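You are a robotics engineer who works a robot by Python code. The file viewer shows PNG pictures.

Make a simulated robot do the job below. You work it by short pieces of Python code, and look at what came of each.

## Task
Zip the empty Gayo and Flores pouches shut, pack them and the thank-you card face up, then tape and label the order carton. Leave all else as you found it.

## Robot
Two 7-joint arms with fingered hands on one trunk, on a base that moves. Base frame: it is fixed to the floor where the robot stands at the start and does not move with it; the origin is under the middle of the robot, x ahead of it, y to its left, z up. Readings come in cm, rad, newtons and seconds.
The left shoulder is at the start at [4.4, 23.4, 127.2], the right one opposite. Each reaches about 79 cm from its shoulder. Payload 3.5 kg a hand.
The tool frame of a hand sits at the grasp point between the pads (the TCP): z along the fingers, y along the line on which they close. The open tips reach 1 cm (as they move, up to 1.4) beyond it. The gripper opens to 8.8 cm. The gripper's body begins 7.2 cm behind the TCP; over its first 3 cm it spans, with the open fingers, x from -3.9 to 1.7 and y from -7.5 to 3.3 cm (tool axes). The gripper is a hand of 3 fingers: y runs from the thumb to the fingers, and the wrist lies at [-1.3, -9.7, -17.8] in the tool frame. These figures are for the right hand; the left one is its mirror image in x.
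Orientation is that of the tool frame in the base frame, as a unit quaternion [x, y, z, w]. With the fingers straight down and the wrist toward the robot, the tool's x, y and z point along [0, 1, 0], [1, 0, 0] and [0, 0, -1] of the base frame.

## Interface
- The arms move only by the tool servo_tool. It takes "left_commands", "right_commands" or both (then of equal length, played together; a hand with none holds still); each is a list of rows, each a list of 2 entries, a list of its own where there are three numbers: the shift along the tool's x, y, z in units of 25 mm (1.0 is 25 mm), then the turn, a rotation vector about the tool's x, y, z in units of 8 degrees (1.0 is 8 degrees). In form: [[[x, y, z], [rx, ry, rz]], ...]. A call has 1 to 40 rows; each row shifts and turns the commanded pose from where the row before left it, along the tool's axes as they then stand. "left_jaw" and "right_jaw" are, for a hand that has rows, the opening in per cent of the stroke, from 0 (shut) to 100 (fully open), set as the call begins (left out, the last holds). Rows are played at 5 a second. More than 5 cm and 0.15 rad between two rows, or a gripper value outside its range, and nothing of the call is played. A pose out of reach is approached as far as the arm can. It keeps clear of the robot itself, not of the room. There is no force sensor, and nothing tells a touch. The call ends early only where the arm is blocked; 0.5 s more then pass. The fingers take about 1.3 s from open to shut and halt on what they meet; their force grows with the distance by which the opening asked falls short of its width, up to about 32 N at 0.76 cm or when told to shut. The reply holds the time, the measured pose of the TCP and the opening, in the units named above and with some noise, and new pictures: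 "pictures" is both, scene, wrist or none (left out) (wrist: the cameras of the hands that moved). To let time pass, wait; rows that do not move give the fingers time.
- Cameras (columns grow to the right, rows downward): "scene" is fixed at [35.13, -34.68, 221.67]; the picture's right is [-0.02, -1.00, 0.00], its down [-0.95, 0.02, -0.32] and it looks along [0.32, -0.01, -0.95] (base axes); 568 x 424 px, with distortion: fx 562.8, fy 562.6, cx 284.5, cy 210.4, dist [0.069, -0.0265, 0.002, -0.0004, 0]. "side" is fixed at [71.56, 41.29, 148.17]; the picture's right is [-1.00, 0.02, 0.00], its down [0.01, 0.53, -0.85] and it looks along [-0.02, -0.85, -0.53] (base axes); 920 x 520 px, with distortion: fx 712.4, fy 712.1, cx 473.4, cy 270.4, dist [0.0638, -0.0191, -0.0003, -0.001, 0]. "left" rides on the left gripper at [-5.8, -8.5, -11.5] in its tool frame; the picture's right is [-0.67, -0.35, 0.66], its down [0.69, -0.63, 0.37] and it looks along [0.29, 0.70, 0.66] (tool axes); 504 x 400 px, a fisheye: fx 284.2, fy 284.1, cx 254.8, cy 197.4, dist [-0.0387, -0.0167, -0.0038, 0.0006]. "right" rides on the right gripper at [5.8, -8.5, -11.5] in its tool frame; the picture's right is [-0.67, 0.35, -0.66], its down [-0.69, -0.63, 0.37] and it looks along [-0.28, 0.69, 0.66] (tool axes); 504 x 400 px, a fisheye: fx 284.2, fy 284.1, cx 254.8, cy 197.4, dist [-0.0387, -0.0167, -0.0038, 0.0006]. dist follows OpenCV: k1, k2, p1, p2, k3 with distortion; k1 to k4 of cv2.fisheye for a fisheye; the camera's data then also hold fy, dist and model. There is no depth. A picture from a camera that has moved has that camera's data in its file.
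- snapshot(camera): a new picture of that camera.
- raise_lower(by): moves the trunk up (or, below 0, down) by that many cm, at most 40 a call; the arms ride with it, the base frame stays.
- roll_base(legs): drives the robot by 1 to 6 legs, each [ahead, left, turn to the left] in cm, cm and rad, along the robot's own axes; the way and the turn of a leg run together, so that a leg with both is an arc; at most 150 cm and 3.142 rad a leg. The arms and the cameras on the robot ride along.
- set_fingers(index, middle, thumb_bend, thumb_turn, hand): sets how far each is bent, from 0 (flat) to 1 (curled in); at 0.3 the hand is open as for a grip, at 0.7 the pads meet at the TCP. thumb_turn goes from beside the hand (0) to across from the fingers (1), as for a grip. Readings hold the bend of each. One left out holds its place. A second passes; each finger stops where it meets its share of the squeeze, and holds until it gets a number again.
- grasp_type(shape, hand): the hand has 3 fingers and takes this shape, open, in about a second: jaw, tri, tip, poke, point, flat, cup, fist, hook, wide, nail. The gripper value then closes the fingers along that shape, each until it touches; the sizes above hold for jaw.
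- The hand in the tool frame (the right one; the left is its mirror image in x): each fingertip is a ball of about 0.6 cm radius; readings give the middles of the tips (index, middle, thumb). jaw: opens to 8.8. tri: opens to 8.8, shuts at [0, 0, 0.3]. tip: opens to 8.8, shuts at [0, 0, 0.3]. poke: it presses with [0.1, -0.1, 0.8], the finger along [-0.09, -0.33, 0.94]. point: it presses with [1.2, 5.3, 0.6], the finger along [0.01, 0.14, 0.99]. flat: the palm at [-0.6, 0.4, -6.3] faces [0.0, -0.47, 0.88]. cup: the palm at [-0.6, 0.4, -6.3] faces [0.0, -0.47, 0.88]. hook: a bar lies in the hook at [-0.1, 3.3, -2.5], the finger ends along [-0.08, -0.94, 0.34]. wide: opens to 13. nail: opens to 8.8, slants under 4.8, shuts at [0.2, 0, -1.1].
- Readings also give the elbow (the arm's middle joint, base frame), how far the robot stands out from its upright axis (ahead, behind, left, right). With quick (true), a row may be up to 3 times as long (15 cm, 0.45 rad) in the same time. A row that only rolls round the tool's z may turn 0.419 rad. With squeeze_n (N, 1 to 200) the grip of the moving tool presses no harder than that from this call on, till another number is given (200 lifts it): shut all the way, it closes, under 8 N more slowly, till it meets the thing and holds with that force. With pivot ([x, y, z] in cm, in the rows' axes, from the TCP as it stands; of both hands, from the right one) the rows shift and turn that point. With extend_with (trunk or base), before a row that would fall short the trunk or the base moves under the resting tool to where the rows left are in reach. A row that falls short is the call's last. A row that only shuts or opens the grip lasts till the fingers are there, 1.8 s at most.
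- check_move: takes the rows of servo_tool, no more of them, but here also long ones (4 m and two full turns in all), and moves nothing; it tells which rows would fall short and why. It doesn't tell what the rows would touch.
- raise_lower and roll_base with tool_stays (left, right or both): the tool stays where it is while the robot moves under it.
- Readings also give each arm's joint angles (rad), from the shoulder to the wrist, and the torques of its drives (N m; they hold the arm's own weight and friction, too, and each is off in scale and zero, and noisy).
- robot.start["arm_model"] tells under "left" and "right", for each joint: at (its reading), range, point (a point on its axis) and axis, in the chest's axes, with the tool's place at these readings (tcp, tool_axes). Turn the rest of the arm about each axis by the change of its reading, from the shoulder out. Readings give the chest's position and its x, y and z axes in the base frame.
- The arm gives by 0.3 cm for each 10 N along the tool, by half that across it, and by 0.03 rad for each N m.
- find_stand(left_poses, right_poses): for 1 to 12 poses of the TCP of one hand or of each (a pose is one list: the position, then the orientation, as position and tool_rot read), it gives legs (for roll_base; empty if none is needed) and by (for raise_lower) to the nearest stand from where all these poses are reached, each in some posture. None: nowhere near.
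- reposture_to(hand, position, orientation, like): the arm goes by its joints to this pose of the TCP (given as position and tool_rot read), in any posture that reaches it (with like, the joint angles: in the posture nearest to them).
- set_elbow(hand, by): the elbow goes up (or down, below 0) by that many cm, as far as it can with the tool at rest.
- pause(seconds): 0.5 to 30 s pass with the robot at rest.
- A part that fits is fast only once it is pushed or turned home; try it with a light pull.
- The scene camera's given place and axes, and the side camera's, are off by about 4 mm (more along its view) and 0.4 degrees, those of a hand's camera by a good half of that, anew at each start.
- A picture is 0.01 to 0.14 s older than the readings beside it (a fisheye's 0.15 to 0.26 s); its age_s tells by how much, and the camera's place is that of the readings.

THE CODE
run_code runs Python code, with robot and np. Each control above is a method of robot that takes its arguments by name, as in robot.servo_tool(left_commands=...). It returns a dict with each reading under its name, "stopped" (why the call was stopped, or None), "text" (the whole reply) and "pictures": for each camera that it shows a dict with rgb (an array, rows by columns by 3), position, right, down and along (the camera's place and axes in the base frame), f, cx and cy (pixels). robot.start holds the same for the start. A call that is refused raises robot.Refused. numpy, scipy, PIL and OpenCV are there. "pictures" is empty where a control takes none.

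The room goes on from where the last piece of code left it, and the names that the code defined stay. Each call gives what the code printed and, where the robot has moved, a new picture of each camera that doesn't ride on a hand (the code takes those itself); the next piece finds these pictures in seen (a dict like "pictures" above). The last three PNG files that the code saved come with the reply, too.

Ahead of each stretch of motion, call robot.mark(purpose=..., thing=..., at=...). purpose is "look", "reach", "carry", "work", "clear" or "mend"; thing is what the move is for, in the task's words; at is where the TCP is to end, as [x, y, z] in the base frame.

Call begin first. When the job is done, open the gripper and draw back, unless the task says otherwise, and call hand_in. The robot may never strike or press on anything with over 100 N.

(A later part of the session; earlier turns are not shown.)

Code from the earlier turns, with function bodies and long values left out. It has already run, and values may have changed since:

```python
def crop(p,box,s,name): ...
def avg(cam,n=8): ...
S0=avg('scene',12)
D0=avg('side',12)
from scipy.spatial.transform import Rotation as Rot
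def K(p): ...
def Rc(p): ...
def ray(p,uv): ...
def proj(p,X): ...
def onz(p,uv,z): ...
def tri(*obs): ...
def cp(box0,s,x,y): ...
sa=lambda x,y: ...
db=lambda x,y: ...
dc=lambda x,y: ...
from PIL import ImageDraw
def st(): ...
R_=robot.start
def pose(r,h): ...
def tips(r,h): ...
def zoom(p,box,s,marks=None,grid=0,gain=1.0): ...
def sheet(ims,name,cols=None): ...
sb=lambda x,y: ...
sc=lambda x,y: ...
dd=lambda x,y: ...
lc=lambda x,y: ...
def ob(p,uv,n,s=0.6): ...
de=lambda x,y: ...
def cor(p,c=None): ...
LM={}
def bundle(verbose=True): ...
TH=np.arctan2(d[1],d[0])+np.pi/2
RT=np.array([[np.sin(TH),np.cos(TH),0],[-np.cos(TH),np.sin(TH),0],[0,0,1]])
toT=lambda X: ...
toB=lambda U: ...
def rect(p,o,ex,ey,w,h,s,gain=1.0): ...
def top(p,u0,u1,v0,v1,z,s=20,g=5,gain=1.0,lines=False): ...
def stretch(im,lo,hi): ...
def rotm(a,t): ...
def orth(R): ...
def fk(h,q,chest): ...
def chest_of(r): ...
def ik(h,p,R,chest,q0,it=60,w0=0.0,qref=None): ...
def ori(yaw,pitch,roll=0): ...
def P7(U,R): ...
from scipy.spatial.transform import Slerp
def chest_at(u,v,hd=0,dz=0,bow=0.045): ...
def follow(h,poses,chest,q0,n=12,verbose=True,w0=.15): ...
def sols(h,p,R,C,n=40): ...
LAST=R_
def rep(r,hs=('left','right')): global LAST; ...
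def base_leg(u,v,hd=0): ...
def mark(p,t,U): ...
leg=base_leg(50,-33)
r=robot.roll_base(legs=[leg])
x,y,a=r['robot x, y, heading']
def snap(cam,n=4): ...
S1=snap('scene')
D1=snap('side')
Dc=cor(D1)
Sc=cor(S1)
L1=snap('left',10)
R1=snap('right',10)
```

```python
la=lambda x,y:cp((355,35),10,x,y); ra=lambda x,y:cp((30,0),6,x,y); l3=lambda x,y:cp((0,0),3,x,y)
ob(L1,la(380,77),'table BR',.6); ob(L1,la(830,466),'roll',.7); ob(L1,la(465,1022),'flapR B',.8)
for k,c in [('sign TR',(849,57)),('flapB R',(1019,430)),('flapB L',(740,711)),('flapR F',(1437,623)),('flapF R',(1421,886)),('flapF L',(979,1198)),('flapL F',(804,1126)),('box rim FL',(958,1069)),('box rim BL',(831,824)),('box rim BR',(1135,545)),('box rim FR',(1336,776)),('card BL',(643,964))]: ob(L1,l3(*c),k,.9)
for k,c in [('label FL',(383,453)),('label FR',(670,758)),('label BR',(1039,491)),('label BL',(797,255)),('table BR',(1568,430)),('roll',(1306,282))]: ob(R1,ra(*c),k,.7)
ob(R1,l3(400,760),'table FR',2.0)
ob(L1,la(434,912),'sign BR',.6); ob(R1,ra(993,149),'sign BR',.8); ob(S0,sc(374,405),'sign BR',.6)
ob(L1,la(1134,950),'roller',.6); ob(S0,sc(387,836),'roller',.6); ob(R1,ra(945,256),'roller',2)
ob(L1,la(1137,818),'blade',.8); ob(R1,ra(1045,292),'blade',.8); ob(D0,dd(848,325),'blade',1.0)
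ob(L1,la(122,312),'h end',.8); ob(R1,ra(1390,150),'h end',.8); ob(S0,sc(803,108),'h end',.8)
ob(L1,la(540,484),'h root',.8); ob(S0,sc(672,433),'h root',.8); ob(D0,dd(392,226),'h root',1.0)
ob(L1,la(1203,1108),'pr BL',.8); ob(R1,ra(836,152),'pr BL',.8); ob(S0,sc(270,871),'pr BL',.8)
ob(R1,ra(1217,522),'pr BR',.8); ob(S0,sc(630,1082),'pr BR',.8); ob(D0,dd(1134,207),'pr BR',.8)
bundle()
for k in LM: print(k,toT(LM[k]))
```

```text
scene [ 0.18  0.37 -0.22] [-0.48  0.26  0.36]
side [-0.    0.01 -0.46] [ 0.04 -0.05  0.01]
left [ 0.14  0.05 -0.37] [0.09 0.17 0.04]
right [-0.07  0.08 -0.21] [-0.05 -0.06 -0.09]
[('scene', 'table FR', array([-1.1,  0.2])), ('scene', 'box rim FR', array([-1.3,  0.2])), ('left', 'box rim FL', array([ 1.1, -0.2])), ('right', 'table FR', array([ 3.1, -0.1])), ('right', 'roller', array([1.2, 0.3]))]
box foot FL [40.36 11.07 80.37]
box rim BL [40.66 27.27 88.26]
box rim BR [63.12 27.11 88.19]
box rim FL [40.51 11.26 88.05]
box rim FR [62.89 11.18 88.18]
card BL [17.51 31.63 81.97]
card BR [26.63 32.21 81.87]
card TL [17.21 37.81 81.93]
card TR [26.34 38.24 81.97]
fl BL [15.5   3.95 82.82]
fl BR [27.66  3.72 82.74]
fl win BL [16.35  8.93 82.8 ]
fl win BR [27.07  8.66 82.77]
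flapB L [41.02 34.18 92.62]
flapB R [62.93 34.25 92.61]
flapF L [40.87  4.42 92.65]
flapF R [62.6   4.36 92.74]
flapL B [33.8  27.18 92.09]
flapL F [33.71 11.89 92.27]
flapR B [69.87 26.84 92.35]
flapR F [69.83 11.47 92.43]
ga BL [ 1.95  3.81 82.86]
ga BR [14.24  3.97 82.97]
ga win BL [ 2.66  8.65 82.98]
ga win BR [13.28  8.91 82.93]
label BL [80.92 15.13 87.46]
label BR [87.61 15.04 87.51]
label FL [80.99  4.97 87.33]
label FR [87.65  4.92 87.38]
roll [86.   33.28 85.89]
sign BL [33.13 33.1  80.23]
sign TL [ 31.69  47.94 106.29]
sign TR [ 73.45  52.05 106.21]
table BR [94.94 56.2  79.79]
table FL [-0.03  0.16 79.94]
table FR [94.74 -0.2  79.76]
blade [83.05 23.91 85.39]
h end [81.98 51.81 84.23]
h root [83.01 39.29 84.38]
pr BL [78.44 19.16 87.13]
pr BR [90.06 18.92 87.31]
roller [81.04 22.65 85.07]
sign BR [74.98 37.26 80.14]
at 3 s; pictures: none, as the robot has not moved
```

```python
CMD={h:pose(LAST,h) for h in('left','right')}
def resync(*hs):
    for h in hs or ('left','right'): CMD[h]=pose(LAST,h)
def path(start,wps,v=3.0,w=0.12,blend=2,n=None,ease=True):
    """wps: list of (p,R[,v]) in base frame -> list of poses, one per row, corners rounded"""
    P=[start[0]]+[np.array(x[0],float) for x in wps]; Rs=[start[1]]+[x[1] for x in wps]
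    T=[0.]
    for i,x in enumerate(wps):
        vv=x[2] if len(x)>2 else v
        T.append(T[-1]+max(np.linalg.norm(P[i+1]-P[i])/vv,Rot.from_matrix(Rs[i].T@Rs[i+1]).magnitude()/w,1e-3))
    T=np.array(T); P=np.array(P); sl=Slerp(T,Rot.from_matrix(Rs))
    N=n or max(1,int(np.ceil(T[-1]+(blend if ease else 0)-1e-6)))
    hw=blend/2 if ease else 0; ts=np.linspace(-hw,T[-1]+hw,N+1)[1:]; out=[]
    for t in ts:
        tt=np.clip(t+np.linspace(-hw,hw,9),0,T[-1])
        out.append((np.array([np.interp(tt,T,P[:,k]).mean() for k in range(3)]),sl(tt).mean().as_matrix()))
    return out
def rows_of(start,poses):
    p,R=start; rows=[]
    for q,Q in poses:
        rows.append([[float(x) for x in R.T@(q-p)/2.5],[float(x) for x in np.degrees(Rot.from_matrix(R.T@Q).as_rotvec())/8]]); p,R=q,Q
    return rows
def play(left=None,right=None,lj=None,rj=None,check=False,quiet=False,**kw):
    ps={h:list(x) for h,x in(('left',left),('right',right)) if x is not None}
    N=max(len(x) for x in ps.values())
    for h in ps: ps[h]+= [ps[h][-1]]*(N-len(ps[h]))
    if check:
        return robot.check_move(**{h+'_commands':rows_of(CMD[h],ps[h][:40]) for h in ps})['text']
    for i in range(0,N,40):
        a={h+'_commands':rows_of(CMD[h],ps[h][i:i+40]) for h in ps}
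        if lj is not None and i==0: a['left_jaw']=lj
        if rj is not None and i==0: a['right_jaw']=rj
        r=robot.servo_tool(**a,**kw); global LAST; LAST=r
        for h in ps: CMD[h]=ps[h][i:i+40][-1]
        if r['stopped']: 
            print('STOPPED',r['stopped']); resync(*ps); break
    if not quiet:
        rep(r,tuple(ps))
        for h in ps:
            p,R=pose(r,h); print('   off',h,(p-CMD[h][0])@RT,np.degrees(Rot.from_matrix(R@CMD[h][1].T).as_rotvec())@RT)
    return r
def go(h,wps,jaw=None,v=3.0,w=.12,blend=2,**kw):
    ps=path(CMD[h],[(toB(x[0]),)+tuple(x[1:]) for x in wps],v,w,blend)
    return play(**{h:ps,h[0]+'j':jaw},**kw)
def hold(h,n=1): return [CMD[h]]*n
def quat(R): return [float(x) for x in Rot.from_matrix(R).as_quat()]
def jsim(h,q0,q1,C):
    for t in np.linspace(0,1,9):
        p,R,P,A=fk(h,np.array(q0)+(np.array(q1)-q0)*t,C); print('  tcp',toT(p).round(0),'wr',toT(P[5]).round(0),'elb',toT(P[3]).round(0),'z',(RT.T@R[:,2]).round(1))
C=chest_of(LAST)
pL,RL=toB([23,-1,108]),ori(10,12); pR,RR=toB([68,12,122]),ori(90,0)
qL,e,P=ik('left',pL,RL,C,[0,.6,-.6,2.1,.5,1.2,-1.1],80,.1); print(qL,e); jsim('left',LAST['left_joint angles'],qL,C)
qR,e,P=ik('right',pR,RR,C,[.5,.7,-.5,1.4,-.6,1.5,.7],80,.1); print(qR,e); jsim('right',LAST['right_joint angles'],qR,C)
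C2=chest_at(50.5,-33.3,0,-12)
Ls=[('pre',toB([22.5,-1,84]),ori(10,12)),('pick',toB([21.5,5,82.8]),ori(10,12)),('lift',toB([23,4,95]),ori(-10,5)),('hold',toB([40,12,105]),ori(-80,0)),('place',toB([52,19,95]),ori(-80,55)),('low',toB([45,19,86]),ori(-80,90)),('up',toB([44,19,100]),ori(-80,75)),('pre2',toB([9,-2,90]),ori(10,10)),('pick2',toB([8,5,82.8]),ori(10,10))]
_=follow('left',Ls,C2,qL)
```

```text
[-0.52  0.67 -0.42  2.42  1.05  1.01 -1.47] 1.3553917244133135e-07
  tcp [ 54.  13. 115.] wr [ 53.   4. 132.] elb [ 24.   1. 128.] z [ 0. -0. -1.]
  tcp [ 56.   8. 108.] wr [ 49.   4. 127.] elb [ 21.   0. 121.] z [ 0.1 -0.3 -1. ]
  tcp [ 59.   3. 106.] wr [ 45.   4. 121.] elb [ 18.  -3. 114.] z [ 0.3 -0.4 -0.9]
  tcp [ 59.   1. 106.] wr [ 41.   2. 116.] elb [ 16.  -7. 108.] z [ 0.6 -0.4 -0.7]
  tcp [ 58.   1. 108.] wr [ 38.  -1. 111.] elb [ 13. -14. 104.] z [ 0.8 -0.2 -0.6]
  tcp [ 53.   3. 109.] wr [ 34.  -5. 107.] elb [ 11. -21. 101.] z [ 0.9  0.2 -0.4]
  tcp [ 45.   4. 109.] wr [ 31.  -9. 104.] elb [ 10. -29. 100.] z [ 0.8  0.6 -0.2]
  tcp [ 34.   3. 109.] wr [ 28. -15. 103.] elb [  9. -37. 101.] z [ 0.4  0.9 -0.2]
  tcp [ 23.  -1. 108.] wr [ 25. -20. 102.] elb [  9. -44. 104.] z [-0.2  1.  -0.2]
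[ 0.58  0.84 -0.4   1.52 -0.36  1.37  1.07] 8.430800447477338e-07
  tcp [97. -1. 94.] wr [ 99. -11. 111.] elb [104. -29. 133.] z [-0. -0. -1.]
  tcp [94.  3. 96.] wr [ 99.  -9. 111.] elb [105. -30. 130.] z [-0.2  0.2 -1. ]
  tcp [91.  7. 99.] wr [ 99.  -7. 111.] elb [105. -30. 126.] z [-0.4  0.3 -0.9]
  tcp [ 87.  11. 103.] wr [ 99.  -4. 110.] elb [105. -29. 122.] z [-0.5  0.4 -0.8]
  tcp [ 83.  13. 107.] wr [ 98.  -1. 110.] elb [104. -28. 118.] z [-0.7  0.4 -0.6]
  tcp [ 79.  14. 111.] wr [ 96.   3. 110.] elb [102. -25. 115.] z [-0.8  0.4 -0.4]
  tcp [ 75.  14. 115.] wr [ 94.   6. 110.] elb [100. -22. 112.] z [-0.9  0.3 -0.3]
  tcp [ 72.  13. 118.] wr [ 90.  10. 111.] elb [ 98. -18. 110.] z [-1.   0.2 -0.1]
  tcp [ 68.  12. 122.] wr [ 86.  13. 112.] elb [ 95. -14. 109.] z [-1.  0. -0.]
pre        [-0.38  0.68 -0.63  1.98  0.74  1.34 -1.27] err 0.0/0.0 step 0.04 min6 1.04 elb [  9. -41.  90.] wr [ 25. -20.  78.]
pick       [-0.21  0.66 -0.62  1.84  0.85  1.29 -1.23] err 0.0/0.0 step 0.02 min6 1.29 elb [  9. -36.  89.] wr [ 24. -14.  77.]
lift       [-0.21  1.05 -0.58  2.17  0.92  1.19 -1.02] err 0.0/0.0 step 0.03 min6 1.19 elb [  1. -34.  97.] wr [ 19. -14.  87.]
hold       [ 0.81  1.01 -1.05  1.65  0.29  1.24  0.36] err 0.0/0.0 step 0.13 min6 1.05 elb [  5. -11. 103.] wr [22. 10. 95.]
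place      [ 1.47  0.8  -1.62  1.44 -0.02  0.52  1.23] err 0.0/0.0 step 0.10 min6 0.52 elb [ 14.  -1. 114.] wr [ 34.  17. 104.]
low        [ 1.66  0.7  -1.93  1.34 -0.74  0.63  1.94] err 0.0/0.0 step 0.08 min6 0.52 elb [ 19.  -0. 118.] wr [ 35.  19. 104.]
up         [ 1.6   0.97 -1.54  1.5  -0.86  0.81  1.95] err 0.0/0.0 step 0.05 min6 0.65 elb [ 11.  -3. 120.] wr [ 30.  18. 115.]
pre2       [-0.54  1.09 -0.39  2.05 -1.39 -1.48  2.94] err 0.0/0.0 step 0.42 min6 0.00 elb [  1. -42. 101.] wr [ 11. -21.  84.]
pick2      [-0.25  0.89 -0.48  1.66 -1.55 -1.36  2.97] err 1.6/1.6 step 0.04 min6 1.36 elb [  4. -36.  94.] wr [ 10. -14.  76.]
at 3 s; pictures: none, as the robot has not moved
```

```python
mark('reach','pouch zip',[68,12,122])
r=robot.reposture_to(hand='right',position=list(map(float,pR)),orientation=quat(RR),like=list(map(float,qR))); rep(r)
mark('reach','Flores pouch',[21.5,5,82.8])
r=robot.reposture_to(hand='left',position=list(map(float,pL)),orientation=quat(RL),like=list(map(float,qL))); rep(r)
r=robot.raise_lower(by=-12); rep(r); print(r['text']); resync()
print(toT(r['chest position']),RT.T@np.array(r['chest axes']).T)
```

```text
t 7.2 stopped: None
  left tcp [ 54.28  13.23 114.5 ] z [-0. -0. -1.] y [ 0.  1. -0.] w 8.74 bend [0.3, 0.3, 0.3, 0.97] 
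     q [ 1.57  0.5  -1.13  1.78  1.68 -2.09  2.22] elb [ 24.   1. 129.]
  right tcp [ 67.9   12.   122.01] z [-1.  0.  0.] y [0. 0. 1.] w 8.82 bend [0.3, 0.3, 0.3, 0.97] 
     q [ 1.66  1.09 -2.26  1.54 -1.2  -2.18 -1.72] elb [ 93.  -6. 133.]
Traceback (most recent call last):
  File "code18", line 5, in <module>
    r=robot.reposture_to(hand='left',position=list(map(float,pL)),orientation=quat(RL),like=list(map(float,qL))); rep(r)
Refused: it found no way there; nothing moved
at 7 s; pictures: scene, side
```

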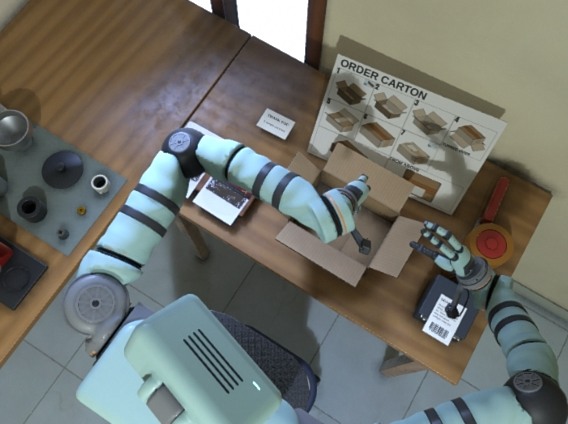

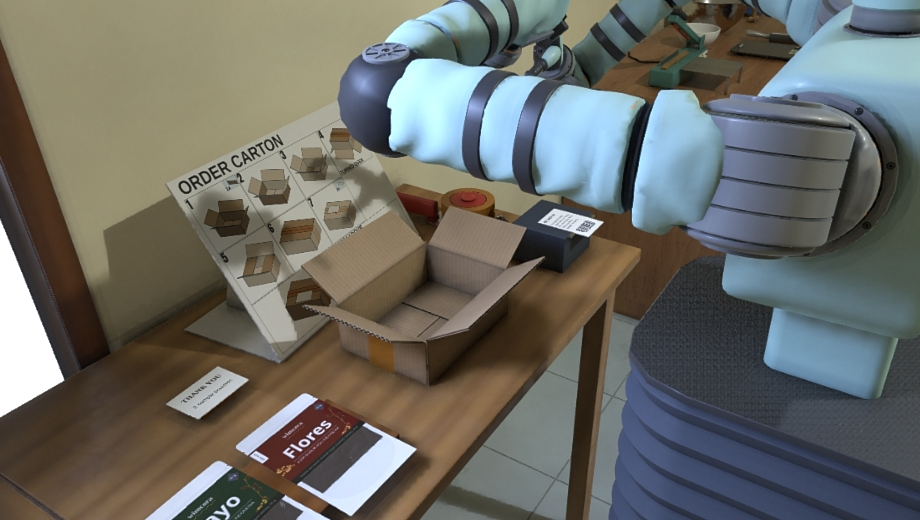

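```python
resync()
def chk(h,wps,v=5,w=.25):
    ps=path(CMD[h],[(toB(x[0]),)+tuple(x[1:]) for x in wps],v,w,0,ease=False)
    r=robot.check_move(**{h+'_commands':rows_of(CMD[h],ps)}); print(len(ps),'rows:',r['text']); return r
r=chk('left',[([23,2,108],ori(10,12))])
print(r.keys())
r=chk('left',[([23,2,108],ori(10,12)),([40,12,117],ori(-80,0))])
r=chk('left',[([35,12,114],ori(-80,30)),([23,2,108],ori(10,12))])
r=chk('left',[([35,12,114],ori(-80,30))])
```

```text
7 rows: left hand would fall short: row 4, 5, 6, 7 (row 4: joint 4 at its end (1 is at the shoulder); short by 3.5 cm and 0.14 rad; another posture of the arm reaches the last pose; with extend_with the robot looks for a place from which the rows are in reach)
left fingertips at the last pose, as now bent (base frame): [[79.4, -18.3, 112.8], [80.1, -17.1, 112.9], [77.6, -17.0, 103.1]]
dict_keys(['stopped', 'text', 'left hand would fall short', 'left fingertips at the last pose, as now bent (base frame)', 'pictures'])
14 rows: left hand would fall short: row 4, 5, 6, 7, 8, 9, 10, 11, 12, 13, 14 (row 4: joint 4 at its end (1 is at the shoulder); short by 3.2 cm and 0.122 rad; another posture of the arm reaches the last pose; with extend_with the robot looks for a place from which the rows are in reach)
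left fingertips at the last pose, as now bent (base frame): [[77.0, -37.0, 122.0], [78.3, -37.7, 122.1], [77.5, -37.2, 112.1]]
14 rows: every row is in reach
left fingertips at the last pose, as now bent (base frame): [[79.4, -18.3, 112.8], [80.1, -17.1, 112.9], [77.6, -17.0, 103.2]]
7 rows: every row is in reach
left fingertips at the last pose, as now bent (base frame): [[78.8, -35.1, 118.2], [80.1, -35.8, 118.3], [81.3, -30.7, 109.7]]
at 7 s; pictures: scene, side
```

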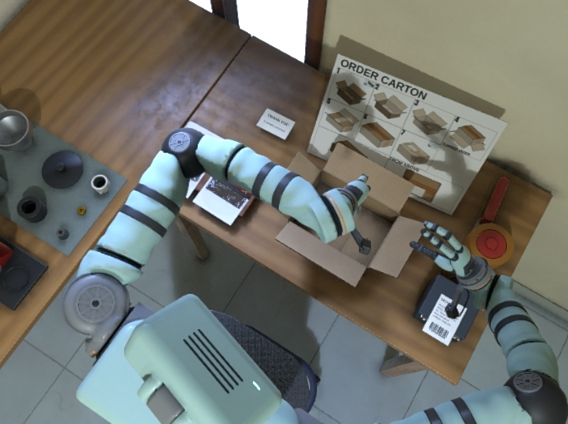

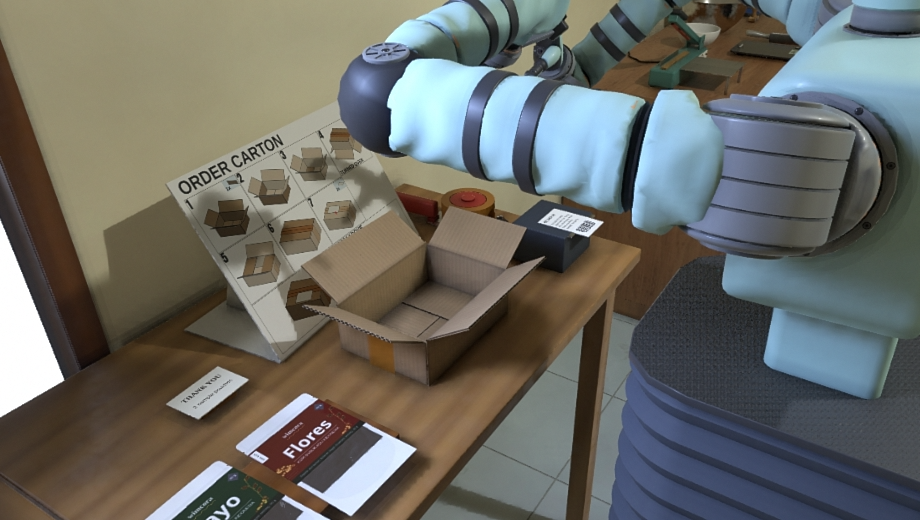

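```python
def chk(h,wps,v=15,w=.6,dz=0):
    ps=path(CMD[h],[(toB(np.array(x[0],float)+[0,0,dz]),x[1]) for x in wps],v,w,0,ease=False) if False else None
    ps=[]; s=CMD[h]; idx=[]
    for x in wps:
        t=(toB(np.array(x[0],float)+[0,0,dz]),x[1]); ps+=path(s,[t],v,w,0,ease=False); s=t; idx.append(len(ps))
    r=robot.check_move(**{h+'_commands':rows_of(CMD[h],ps)}); print(h,'wp rows',idx,':',r['text'].split('\n')[0]); return r
for dz in (0,8,12):
    print(dz)
    chk('left',[([38,10,112-dz],ori(-60,45)),([23,-1,88],ori(10,12)),([21.5,5,82.8],ori(10,12)),([23,4,95],ori(-10,5)),([40,12,105],ori(-80,0)),([52,19,95],ori(-80,55)),([45,19,86],ori(-80,90))],dz=dz)
    chk('left',[([38,10,112-dz],ori(-60,45)),([9,-1,88],ori(10,12)),([8,5,82.8],ori(10,12)),([10,4,95],ori(-10,5)),([40,12,105],ori(-80,0))],dz=dz)
    chk('left',[([22,33,95],ori(0,90)),([22,35,82],ori(0,90)),([22,33,98],ori(0,90)),([52,19,98],ori(0,90)),([52,19,82],ori(0,90))],dz=dz)
    chk('right',[([56,7,105],ori(90,0)),([56,17,105],ori(90,0))],dz=dz)
```

```text
0
left wp rows [3, 6, 7, 8, 11, 13, 15] : every row is in reach
left wp rows [3, 6, 7, 8, 11] : every row is in reach
left wp rows [3, 4, 6, 9, 11] : left hand would fall short: row 4 (row 4: the arm is stretched; short by 3.0 cm and 0.0 rad; another posture of the arm reaches the last pose; with extend_with the robot looks for a place from which the rows are in reach)
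right wp rows [2, 3] : every row is in reach
8
left wp rows [3, 6, 7, 8, 11, 13, 15] : every row is in reach
left wp rows [3, 6, 7, 8, 11] : every row is in reach
left wp rows [3, 4, 6, 9, 11] : every row is in reach
right wp rows [2, 3] : every row is in reach
12
left wp rows [3, 6, 7, 8, 11, 13, 15] : every row is in reach
left wp rows [3, 6, 7, 8, 11] : every row is in reach
left wp rows [3, 4, 6, 9, 11] : every row is in reach
right wp rows [1, 2] : every row is in reach
at 7 s; pictures: scene, side
```

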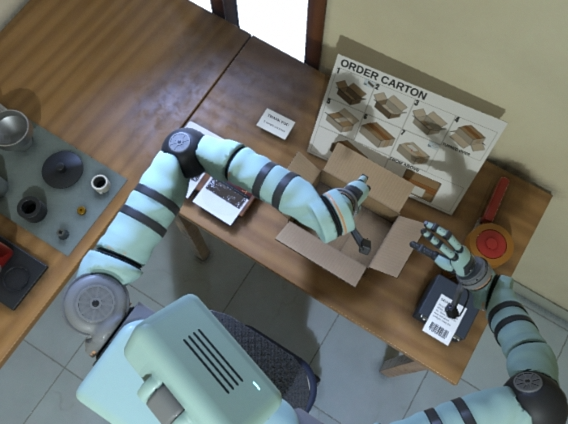

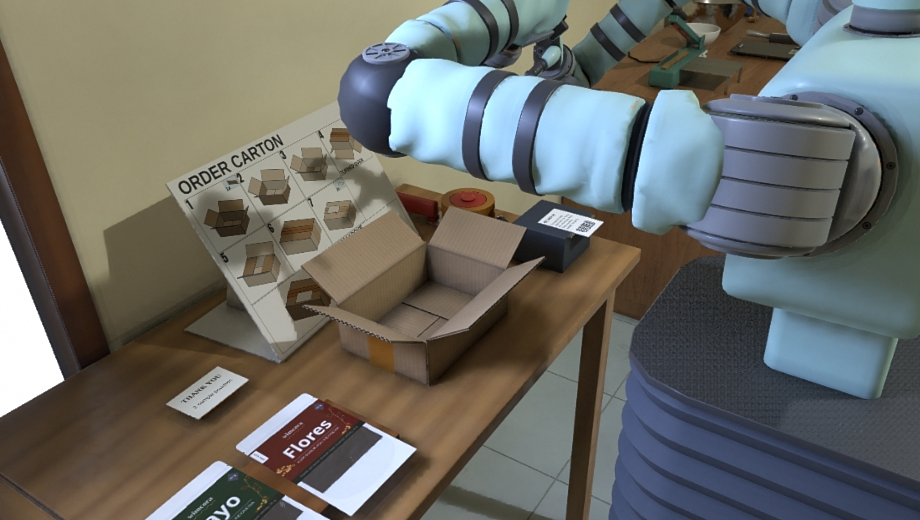

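```python
mark('reach','Flores pouch',[21.5,5,82.8])
r=robot.raise_lower(by=-10); rep(r); resync()
print(toT(r['chest position']),RT.T@np.array(r['chest axes']).T, r['stands out'])
r=go('left',[([38,10,103],ori(-55,45)),([23.2,-3,87],ori(10,14))],jaw=25,v=3.5,w=.14)
print(r['left_fingertips'])
L2=snap('left'); sheet([zoom(L2,(0,0,504,400),2.5,proj(cor(L2),np.vstack([tips(r,'left')]+list(LM.values()))),50,1.3)],'a.png')
```

```text
t 9.1 stopped: None
  left tcp [ 54.07  13.2  104.69] z [-0.  0. -1.] y [0. 1. 0.] w 8.74 bend [0.3, 0.3, 0.3, 0.97] 
     q [ 2.01  0.63 -1.48  1.89  1.77 -1.73  2.28] elb [ 24.   2. 128.]
  right tcp [ 68.    11.98 112.12] z [-1.  0.  0.] y [ 0. -0.  1.] w 8.82 bend [0.3, 0.3, 0.3, 0.97] 
     q [ 1.15  1.32 -1.34  1.71 -1.88 -1.61 -1.82] elb [100. -10. 114.]
[ 50.61 -31.82 115.12] [[ 0.01 -1.    0.  ]
 [ 0.99  0.01  0.14]
 [-0.14  0.    0.99]] [53.0, 26.4, 31.9, 56.0]
t 14.1 stopped: None
  left tcp [23.32 -3.05 87.19] z [-0.17  0.95 -0.25] y [-0.04  0.24  0.97] w 2.25 bend [0.6, 0.6, 0.6, 1.0] 
     q [-0.49  0.67 -0.58  2.13 -1.74 -1.31  2.61] elb [ 10. -43.  95.]
   off left [ 0.12 -0.05  0.19] [-0.27 -0.01 -0.19]
[[-0.48, 1.68, 0.29], [0.88, 1.68, 0.26], [-0.06, -1.81, 0.32]]
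at 14 s; pictures: scene, side, a.png
```

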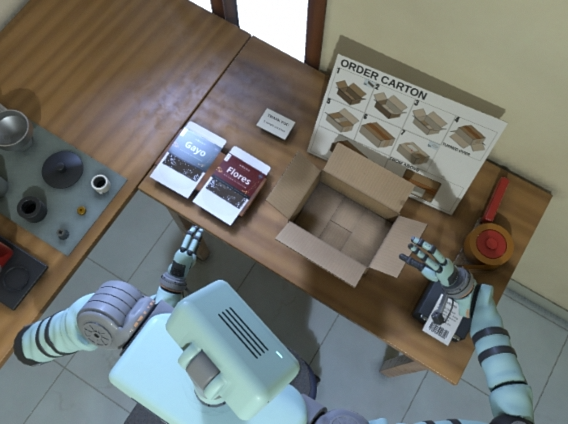

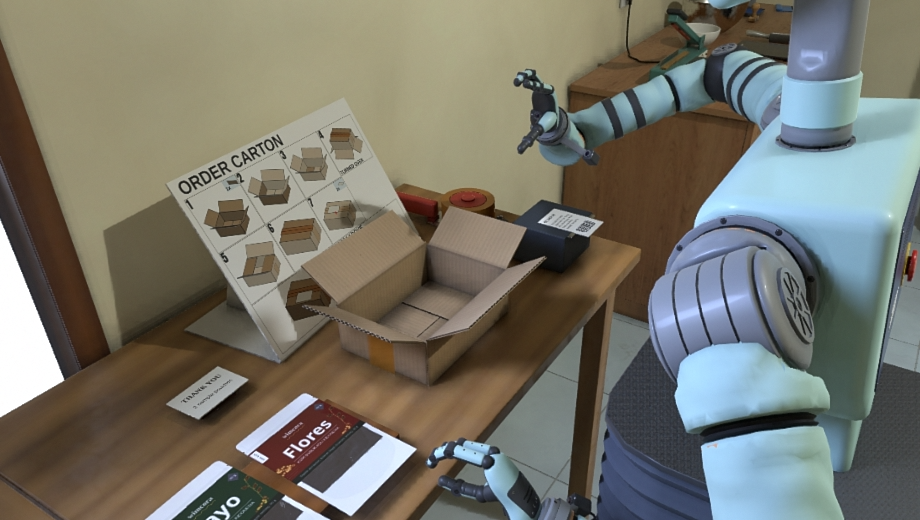

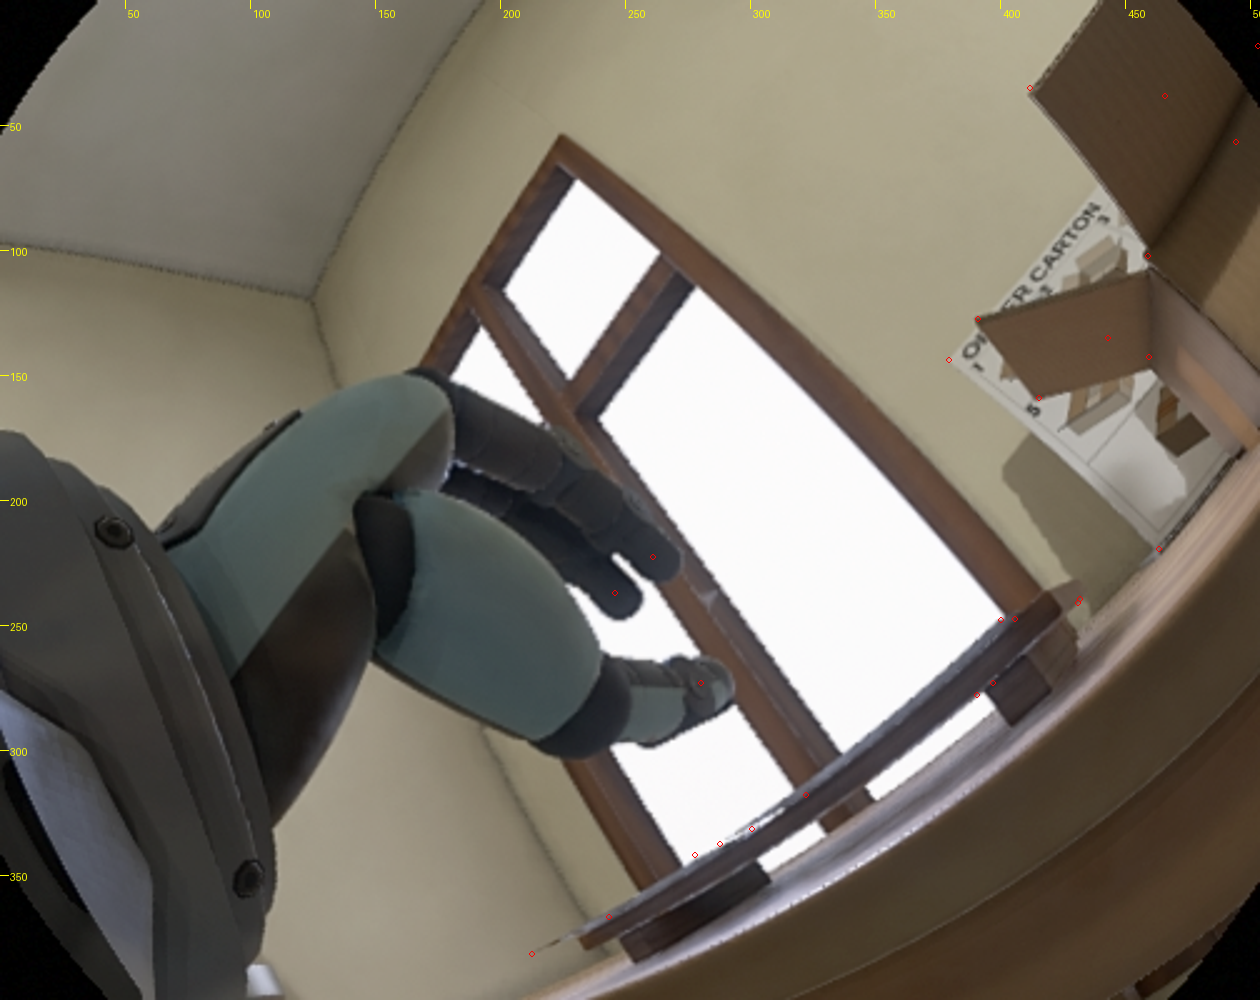

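```python
D2=snap('side'); L2=snap('left',8)
p,R=pose(LAST,'left')
im=rect(D2,p+R@[0,8,2],-R[:,2],-R[:,1],18,18,50,1.4); d=ImageDraw.Draw(im)
for z in range(2,-16,-2):
    for y in range(8,-10,-2):
        X,Y=(2-z)*50,(8-y)*50; d.ellipse([X-2,Y-2,X+2,Y+2],fill='yellow')
        if y==8: d.text((X+3,3),'z%d'%z,fill='yellow')
        if z==2: d.text((3,Y+3),'y%d'%y,fill='yellow')
im.save('a.png')
sheet([zoom(L2,(200,215,450,400),6,proj(cor(L2),[LM[k] for k in('fl BR','fl BL','ga BR','ga BL')]),10,1.5)],'b.png')
print(toT(cor(L2)['position']))
```

```text
[ 31.52 -15.28  81.39]
at 14 s; pictures: a.png, b.png
```

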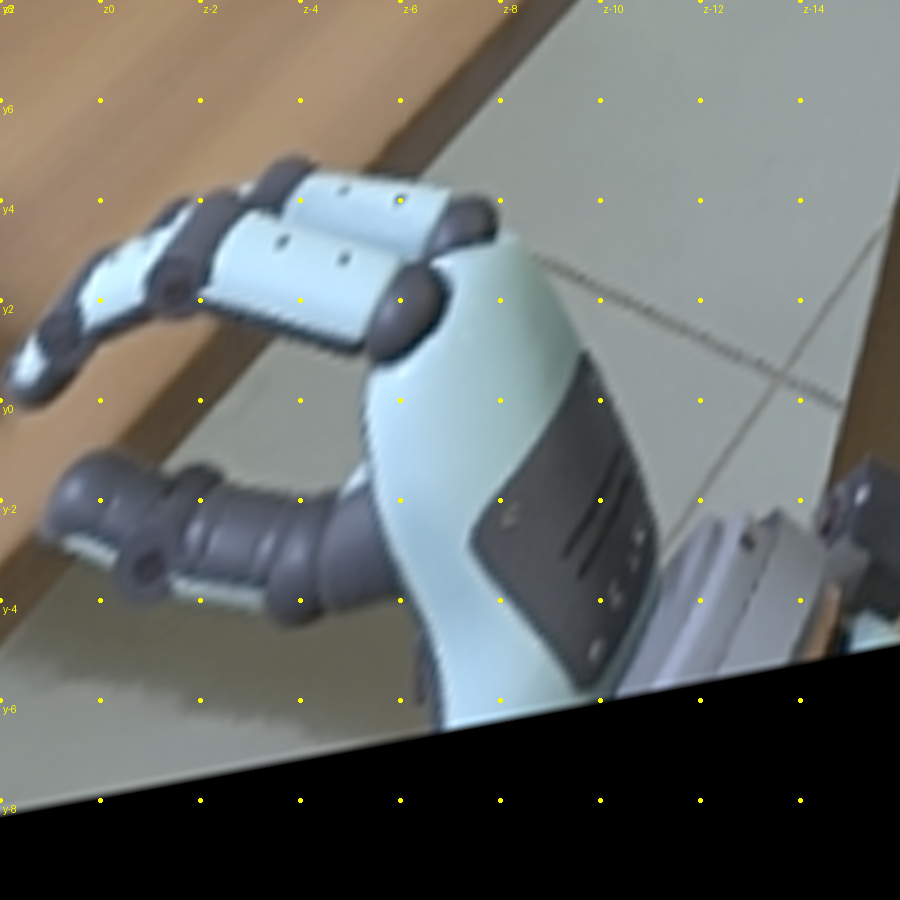

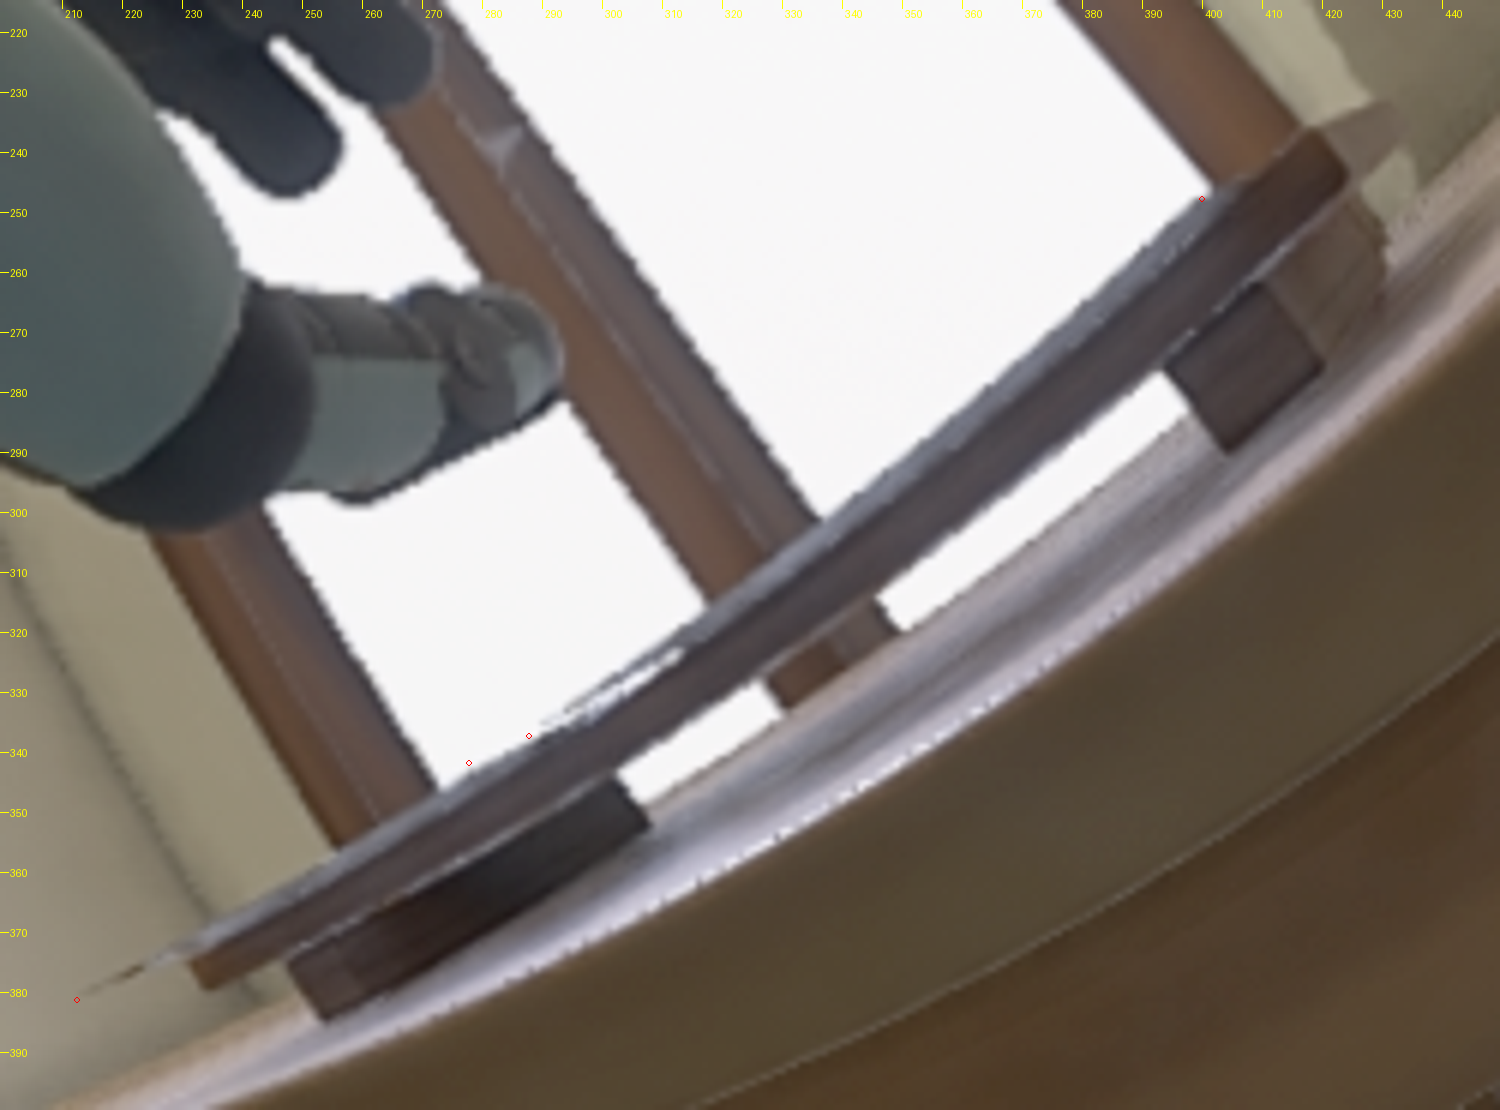

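```python
mark('reach','Flores pouch',[21.6,5.2,83.7])
r=go('left',[([22.4,0.8,83.0],ori(10,15),2.0),([21.8,4.0,82.95],ori(10,15),1.0),([21.6,5.2,83.6],ori(10,6),0.6)],jaw=19,w=.06,blend=1.5)
L3=snap('left');D3=snap('side')
sheet([zoom(L3,(100,80,504,400),2.5,None,50,1.4),zoom(D3,(230,380,480,520),4,None,20)],'a.png',1)
```

```text
t 16.6 stopped: None
  left tcp [21.62  5.23 83.44] z [-0.17  0.98 -0.11] y [-0.02  0.11  0.99] w 1.76 bend [0.63, 0.63, 0.62, 1.0] 
     q [-0.21  0.58 -0.54  1.76 -1.77 -1.39  2.82] elb [ 12. -36.  90.]
   off left [ 0.02  0.03 -0.16] [-0.2  -0.03 -0.09]
at 17 s; pictures: scene, side, a.png
```

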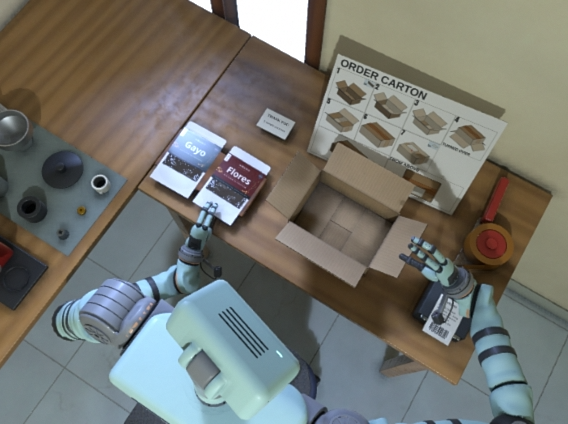

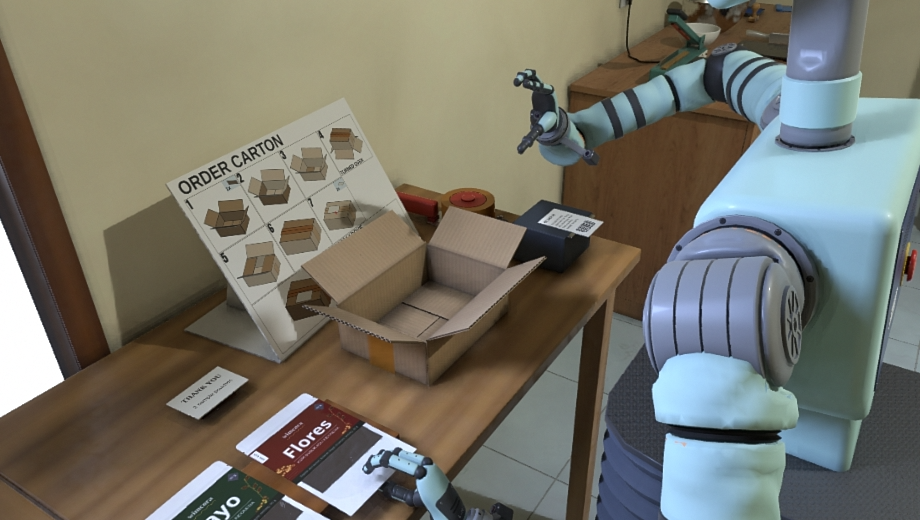

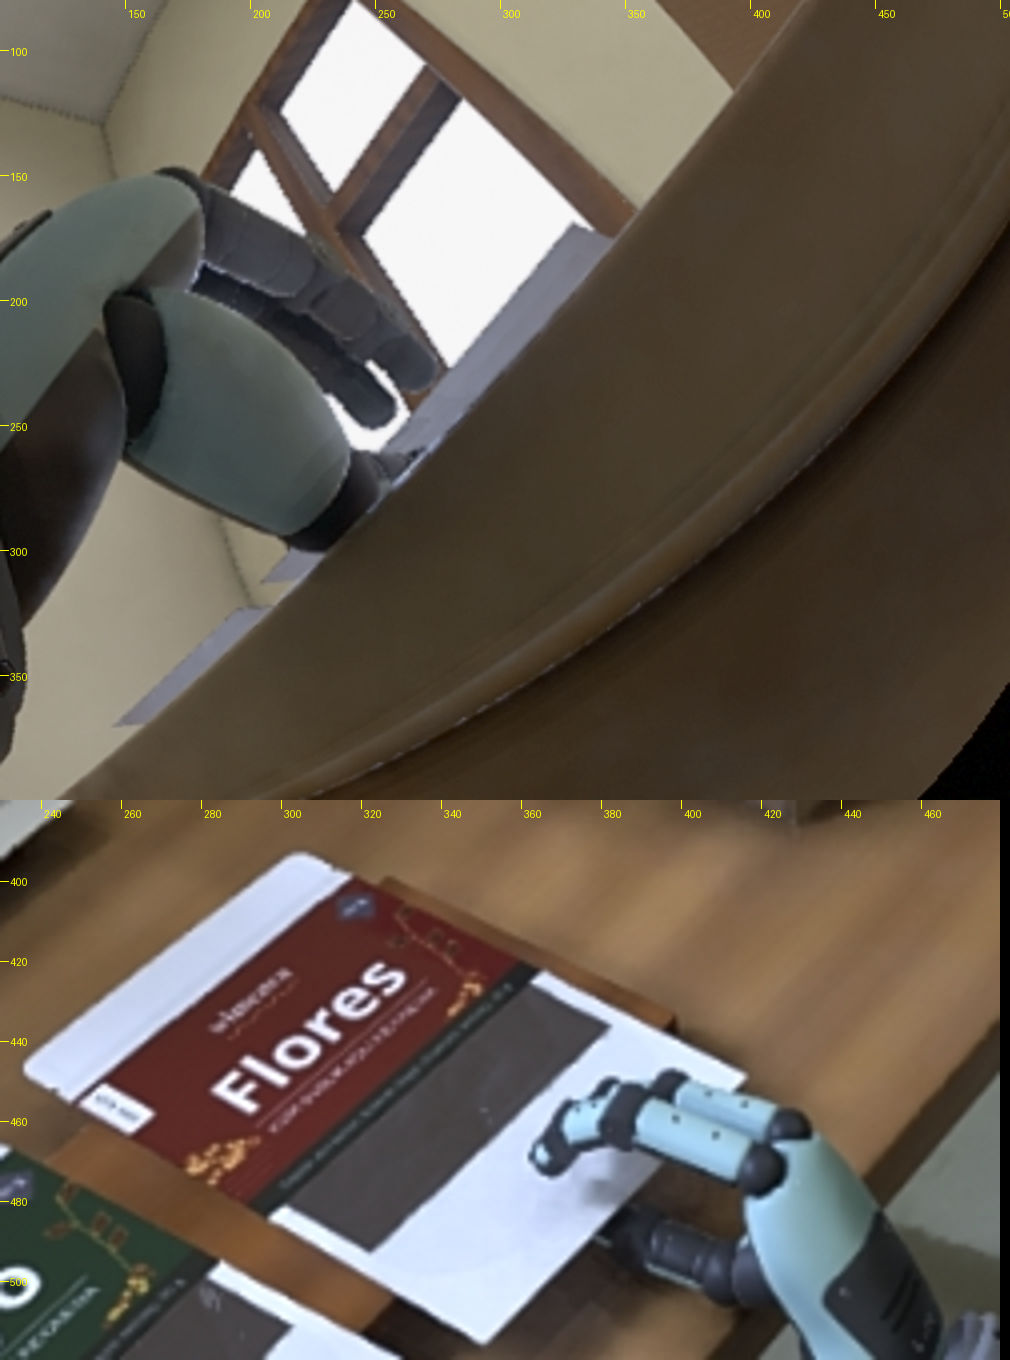

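```python
r=play(left=hold('left',1),lj=0,squeeze_n=20)
print(r['left_fingertips'])
mark('carry','Flores pouch',[22,5,92])
r=go('left',[([21.7,5.2,86],ori(10,6),1.2),([22.5,6,92],ori(6,4),2.5)])
print(r['left_fingertips'])
L3=snap('left');D3=snap('side');S3=snap('scene')
sheet([zoom(L3,(100,80,504,400),2.5,None,50,1.4),zoom(D3,(200,320,480,520),4,None,20)],'a.png',1)
```

```text
t 17.9 stopped: None
  left tcp [21.6   5.11 83.59] z [-0.17  0.98 -0.11] y [-0.02  0.1   0.99] w 0.0 bend [0.7, 0.71, 0.7, 1.0] 
     q [-0.21  0.58 -0.54  1.76 -1.77 -1.38  2.82] elb [ 11. -36.  90.]
   off left [-0.   -0.09 -0.01] [-0.1   0.02  0.02]
[[-0.59, 0.3, 0.45], [0.92, 0.24, 0.41], [0.02, -0.94, 0.47]]
t 19.8 stopped: None
  left tcp [22.45  6.18 91.85] z [-0.1   0.99 -0.08] y [-0.01  0.08  1.  ] w 0.0 bend [0.72, 0.72, 0.7, 1.0] 
     q [-0.23  0.69 -0.49  2.05 -1.7  -1.21  2.62] elb [  8. -36.  92.]
   off left [-0.05  0.18 -0.15] [-0.36 -0.22  0.01]
[[-0.4, -0.12, 0.17], [0.76, -0.1, 0.2], [0.16, 0.17, 0.15]]
at 22 s; pictures: scene, side, a.png
```

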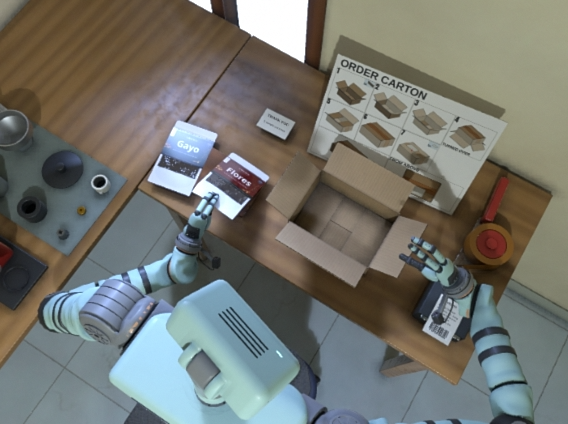

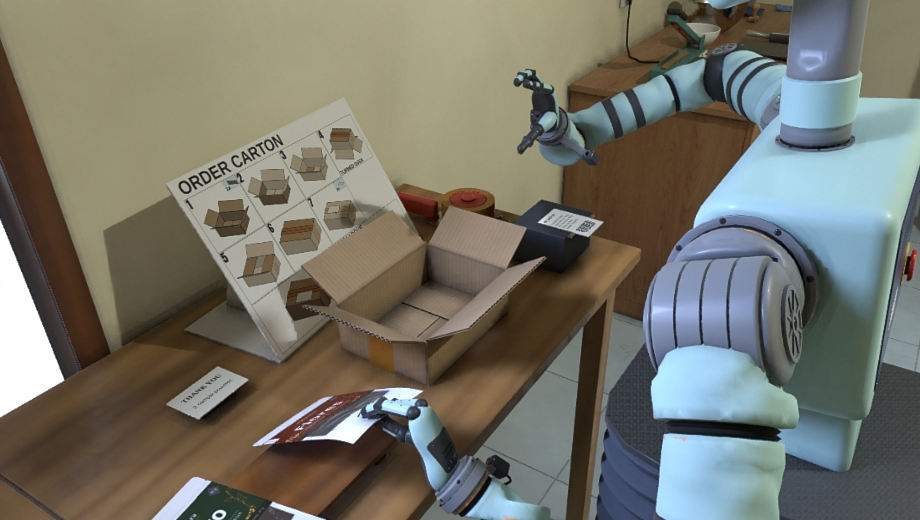

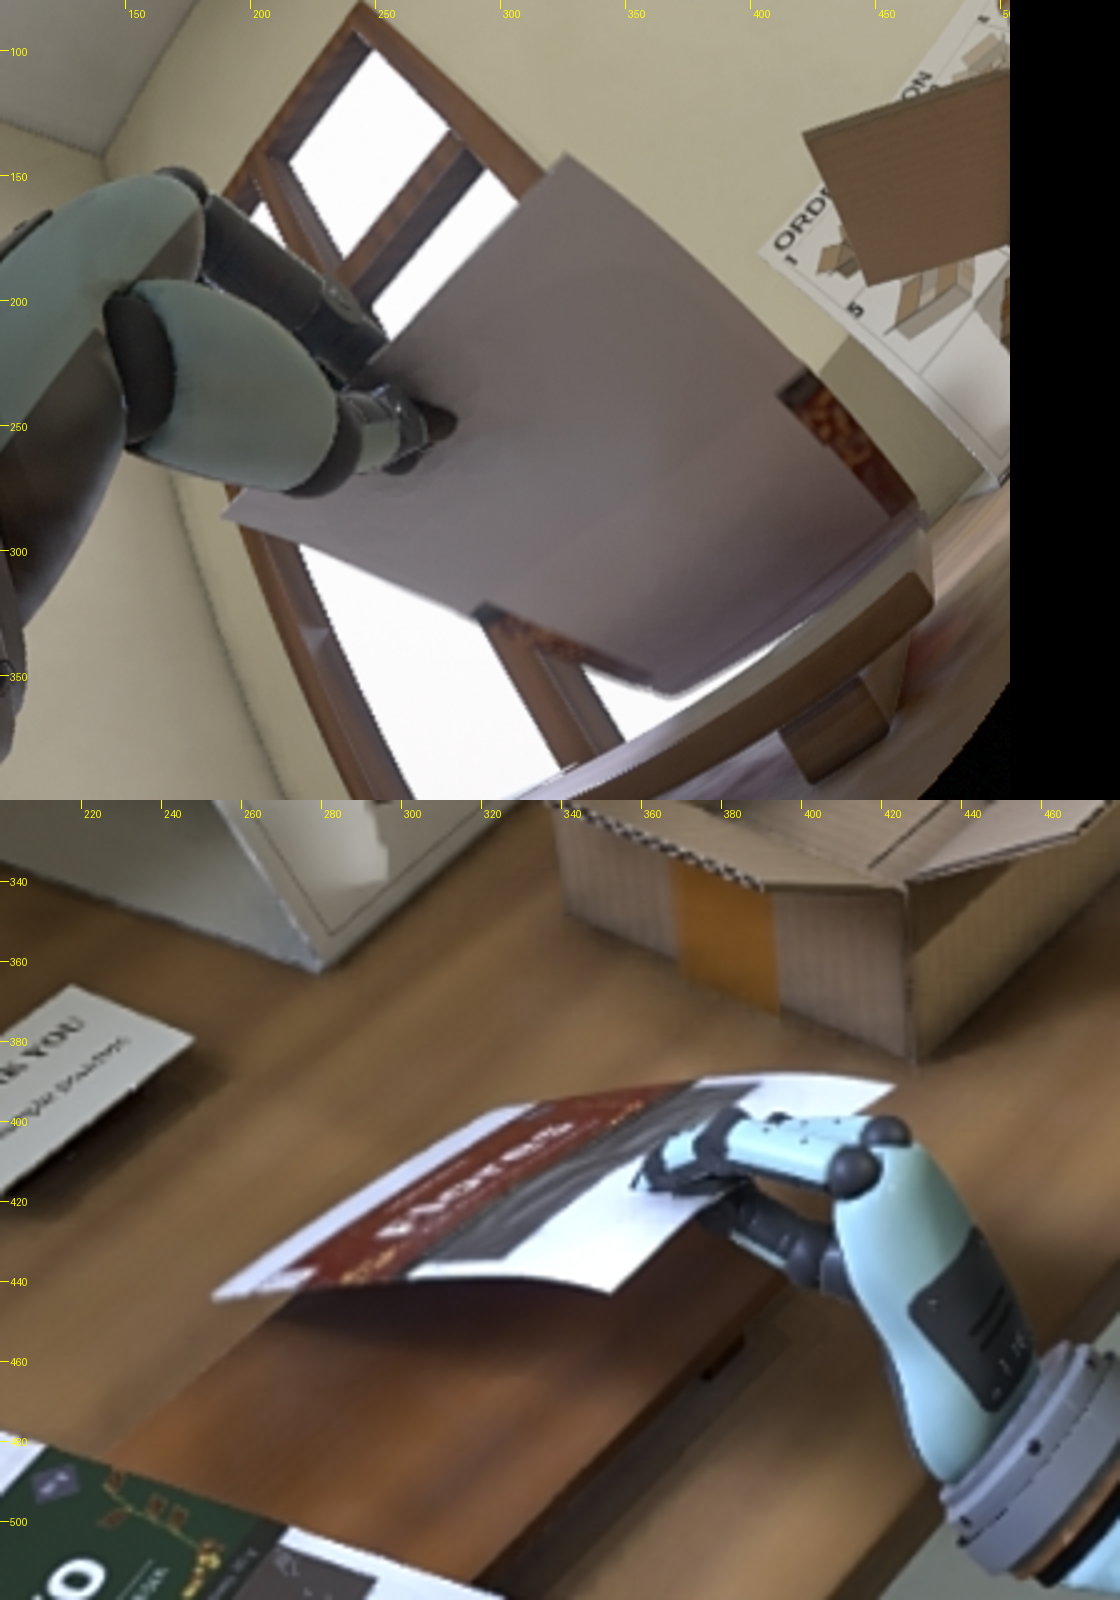

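```python
S4=snap('scene',6);D4=snap('side',6)
sheet([top(S0,-6,36,-4,32,82.75,18),top(S4,-6,36,-4,32,82.75,18),top(D0,-6,36,-4,32,82.75,18),top(D4,-6,36,-4,32,82.75,18)],'a.png',2)
r=robot.snapshot(camera='left'); print(r.keys())
a=robot.snapshot(camera='side')['pictures']['side']['rgb'].astype(float); b=D3['rgb'].astype(float)
sheet([zoom(np.clip(np.abs(D4['rgb']-b)*4,0,255).astype(np.uint8),(130,340,480,520),4)],'b.png')
```

```text
dict_keys(['stopped', 'text', 'taken', 'pictures'])
at 29 s; pictures: a.png, b.png
```

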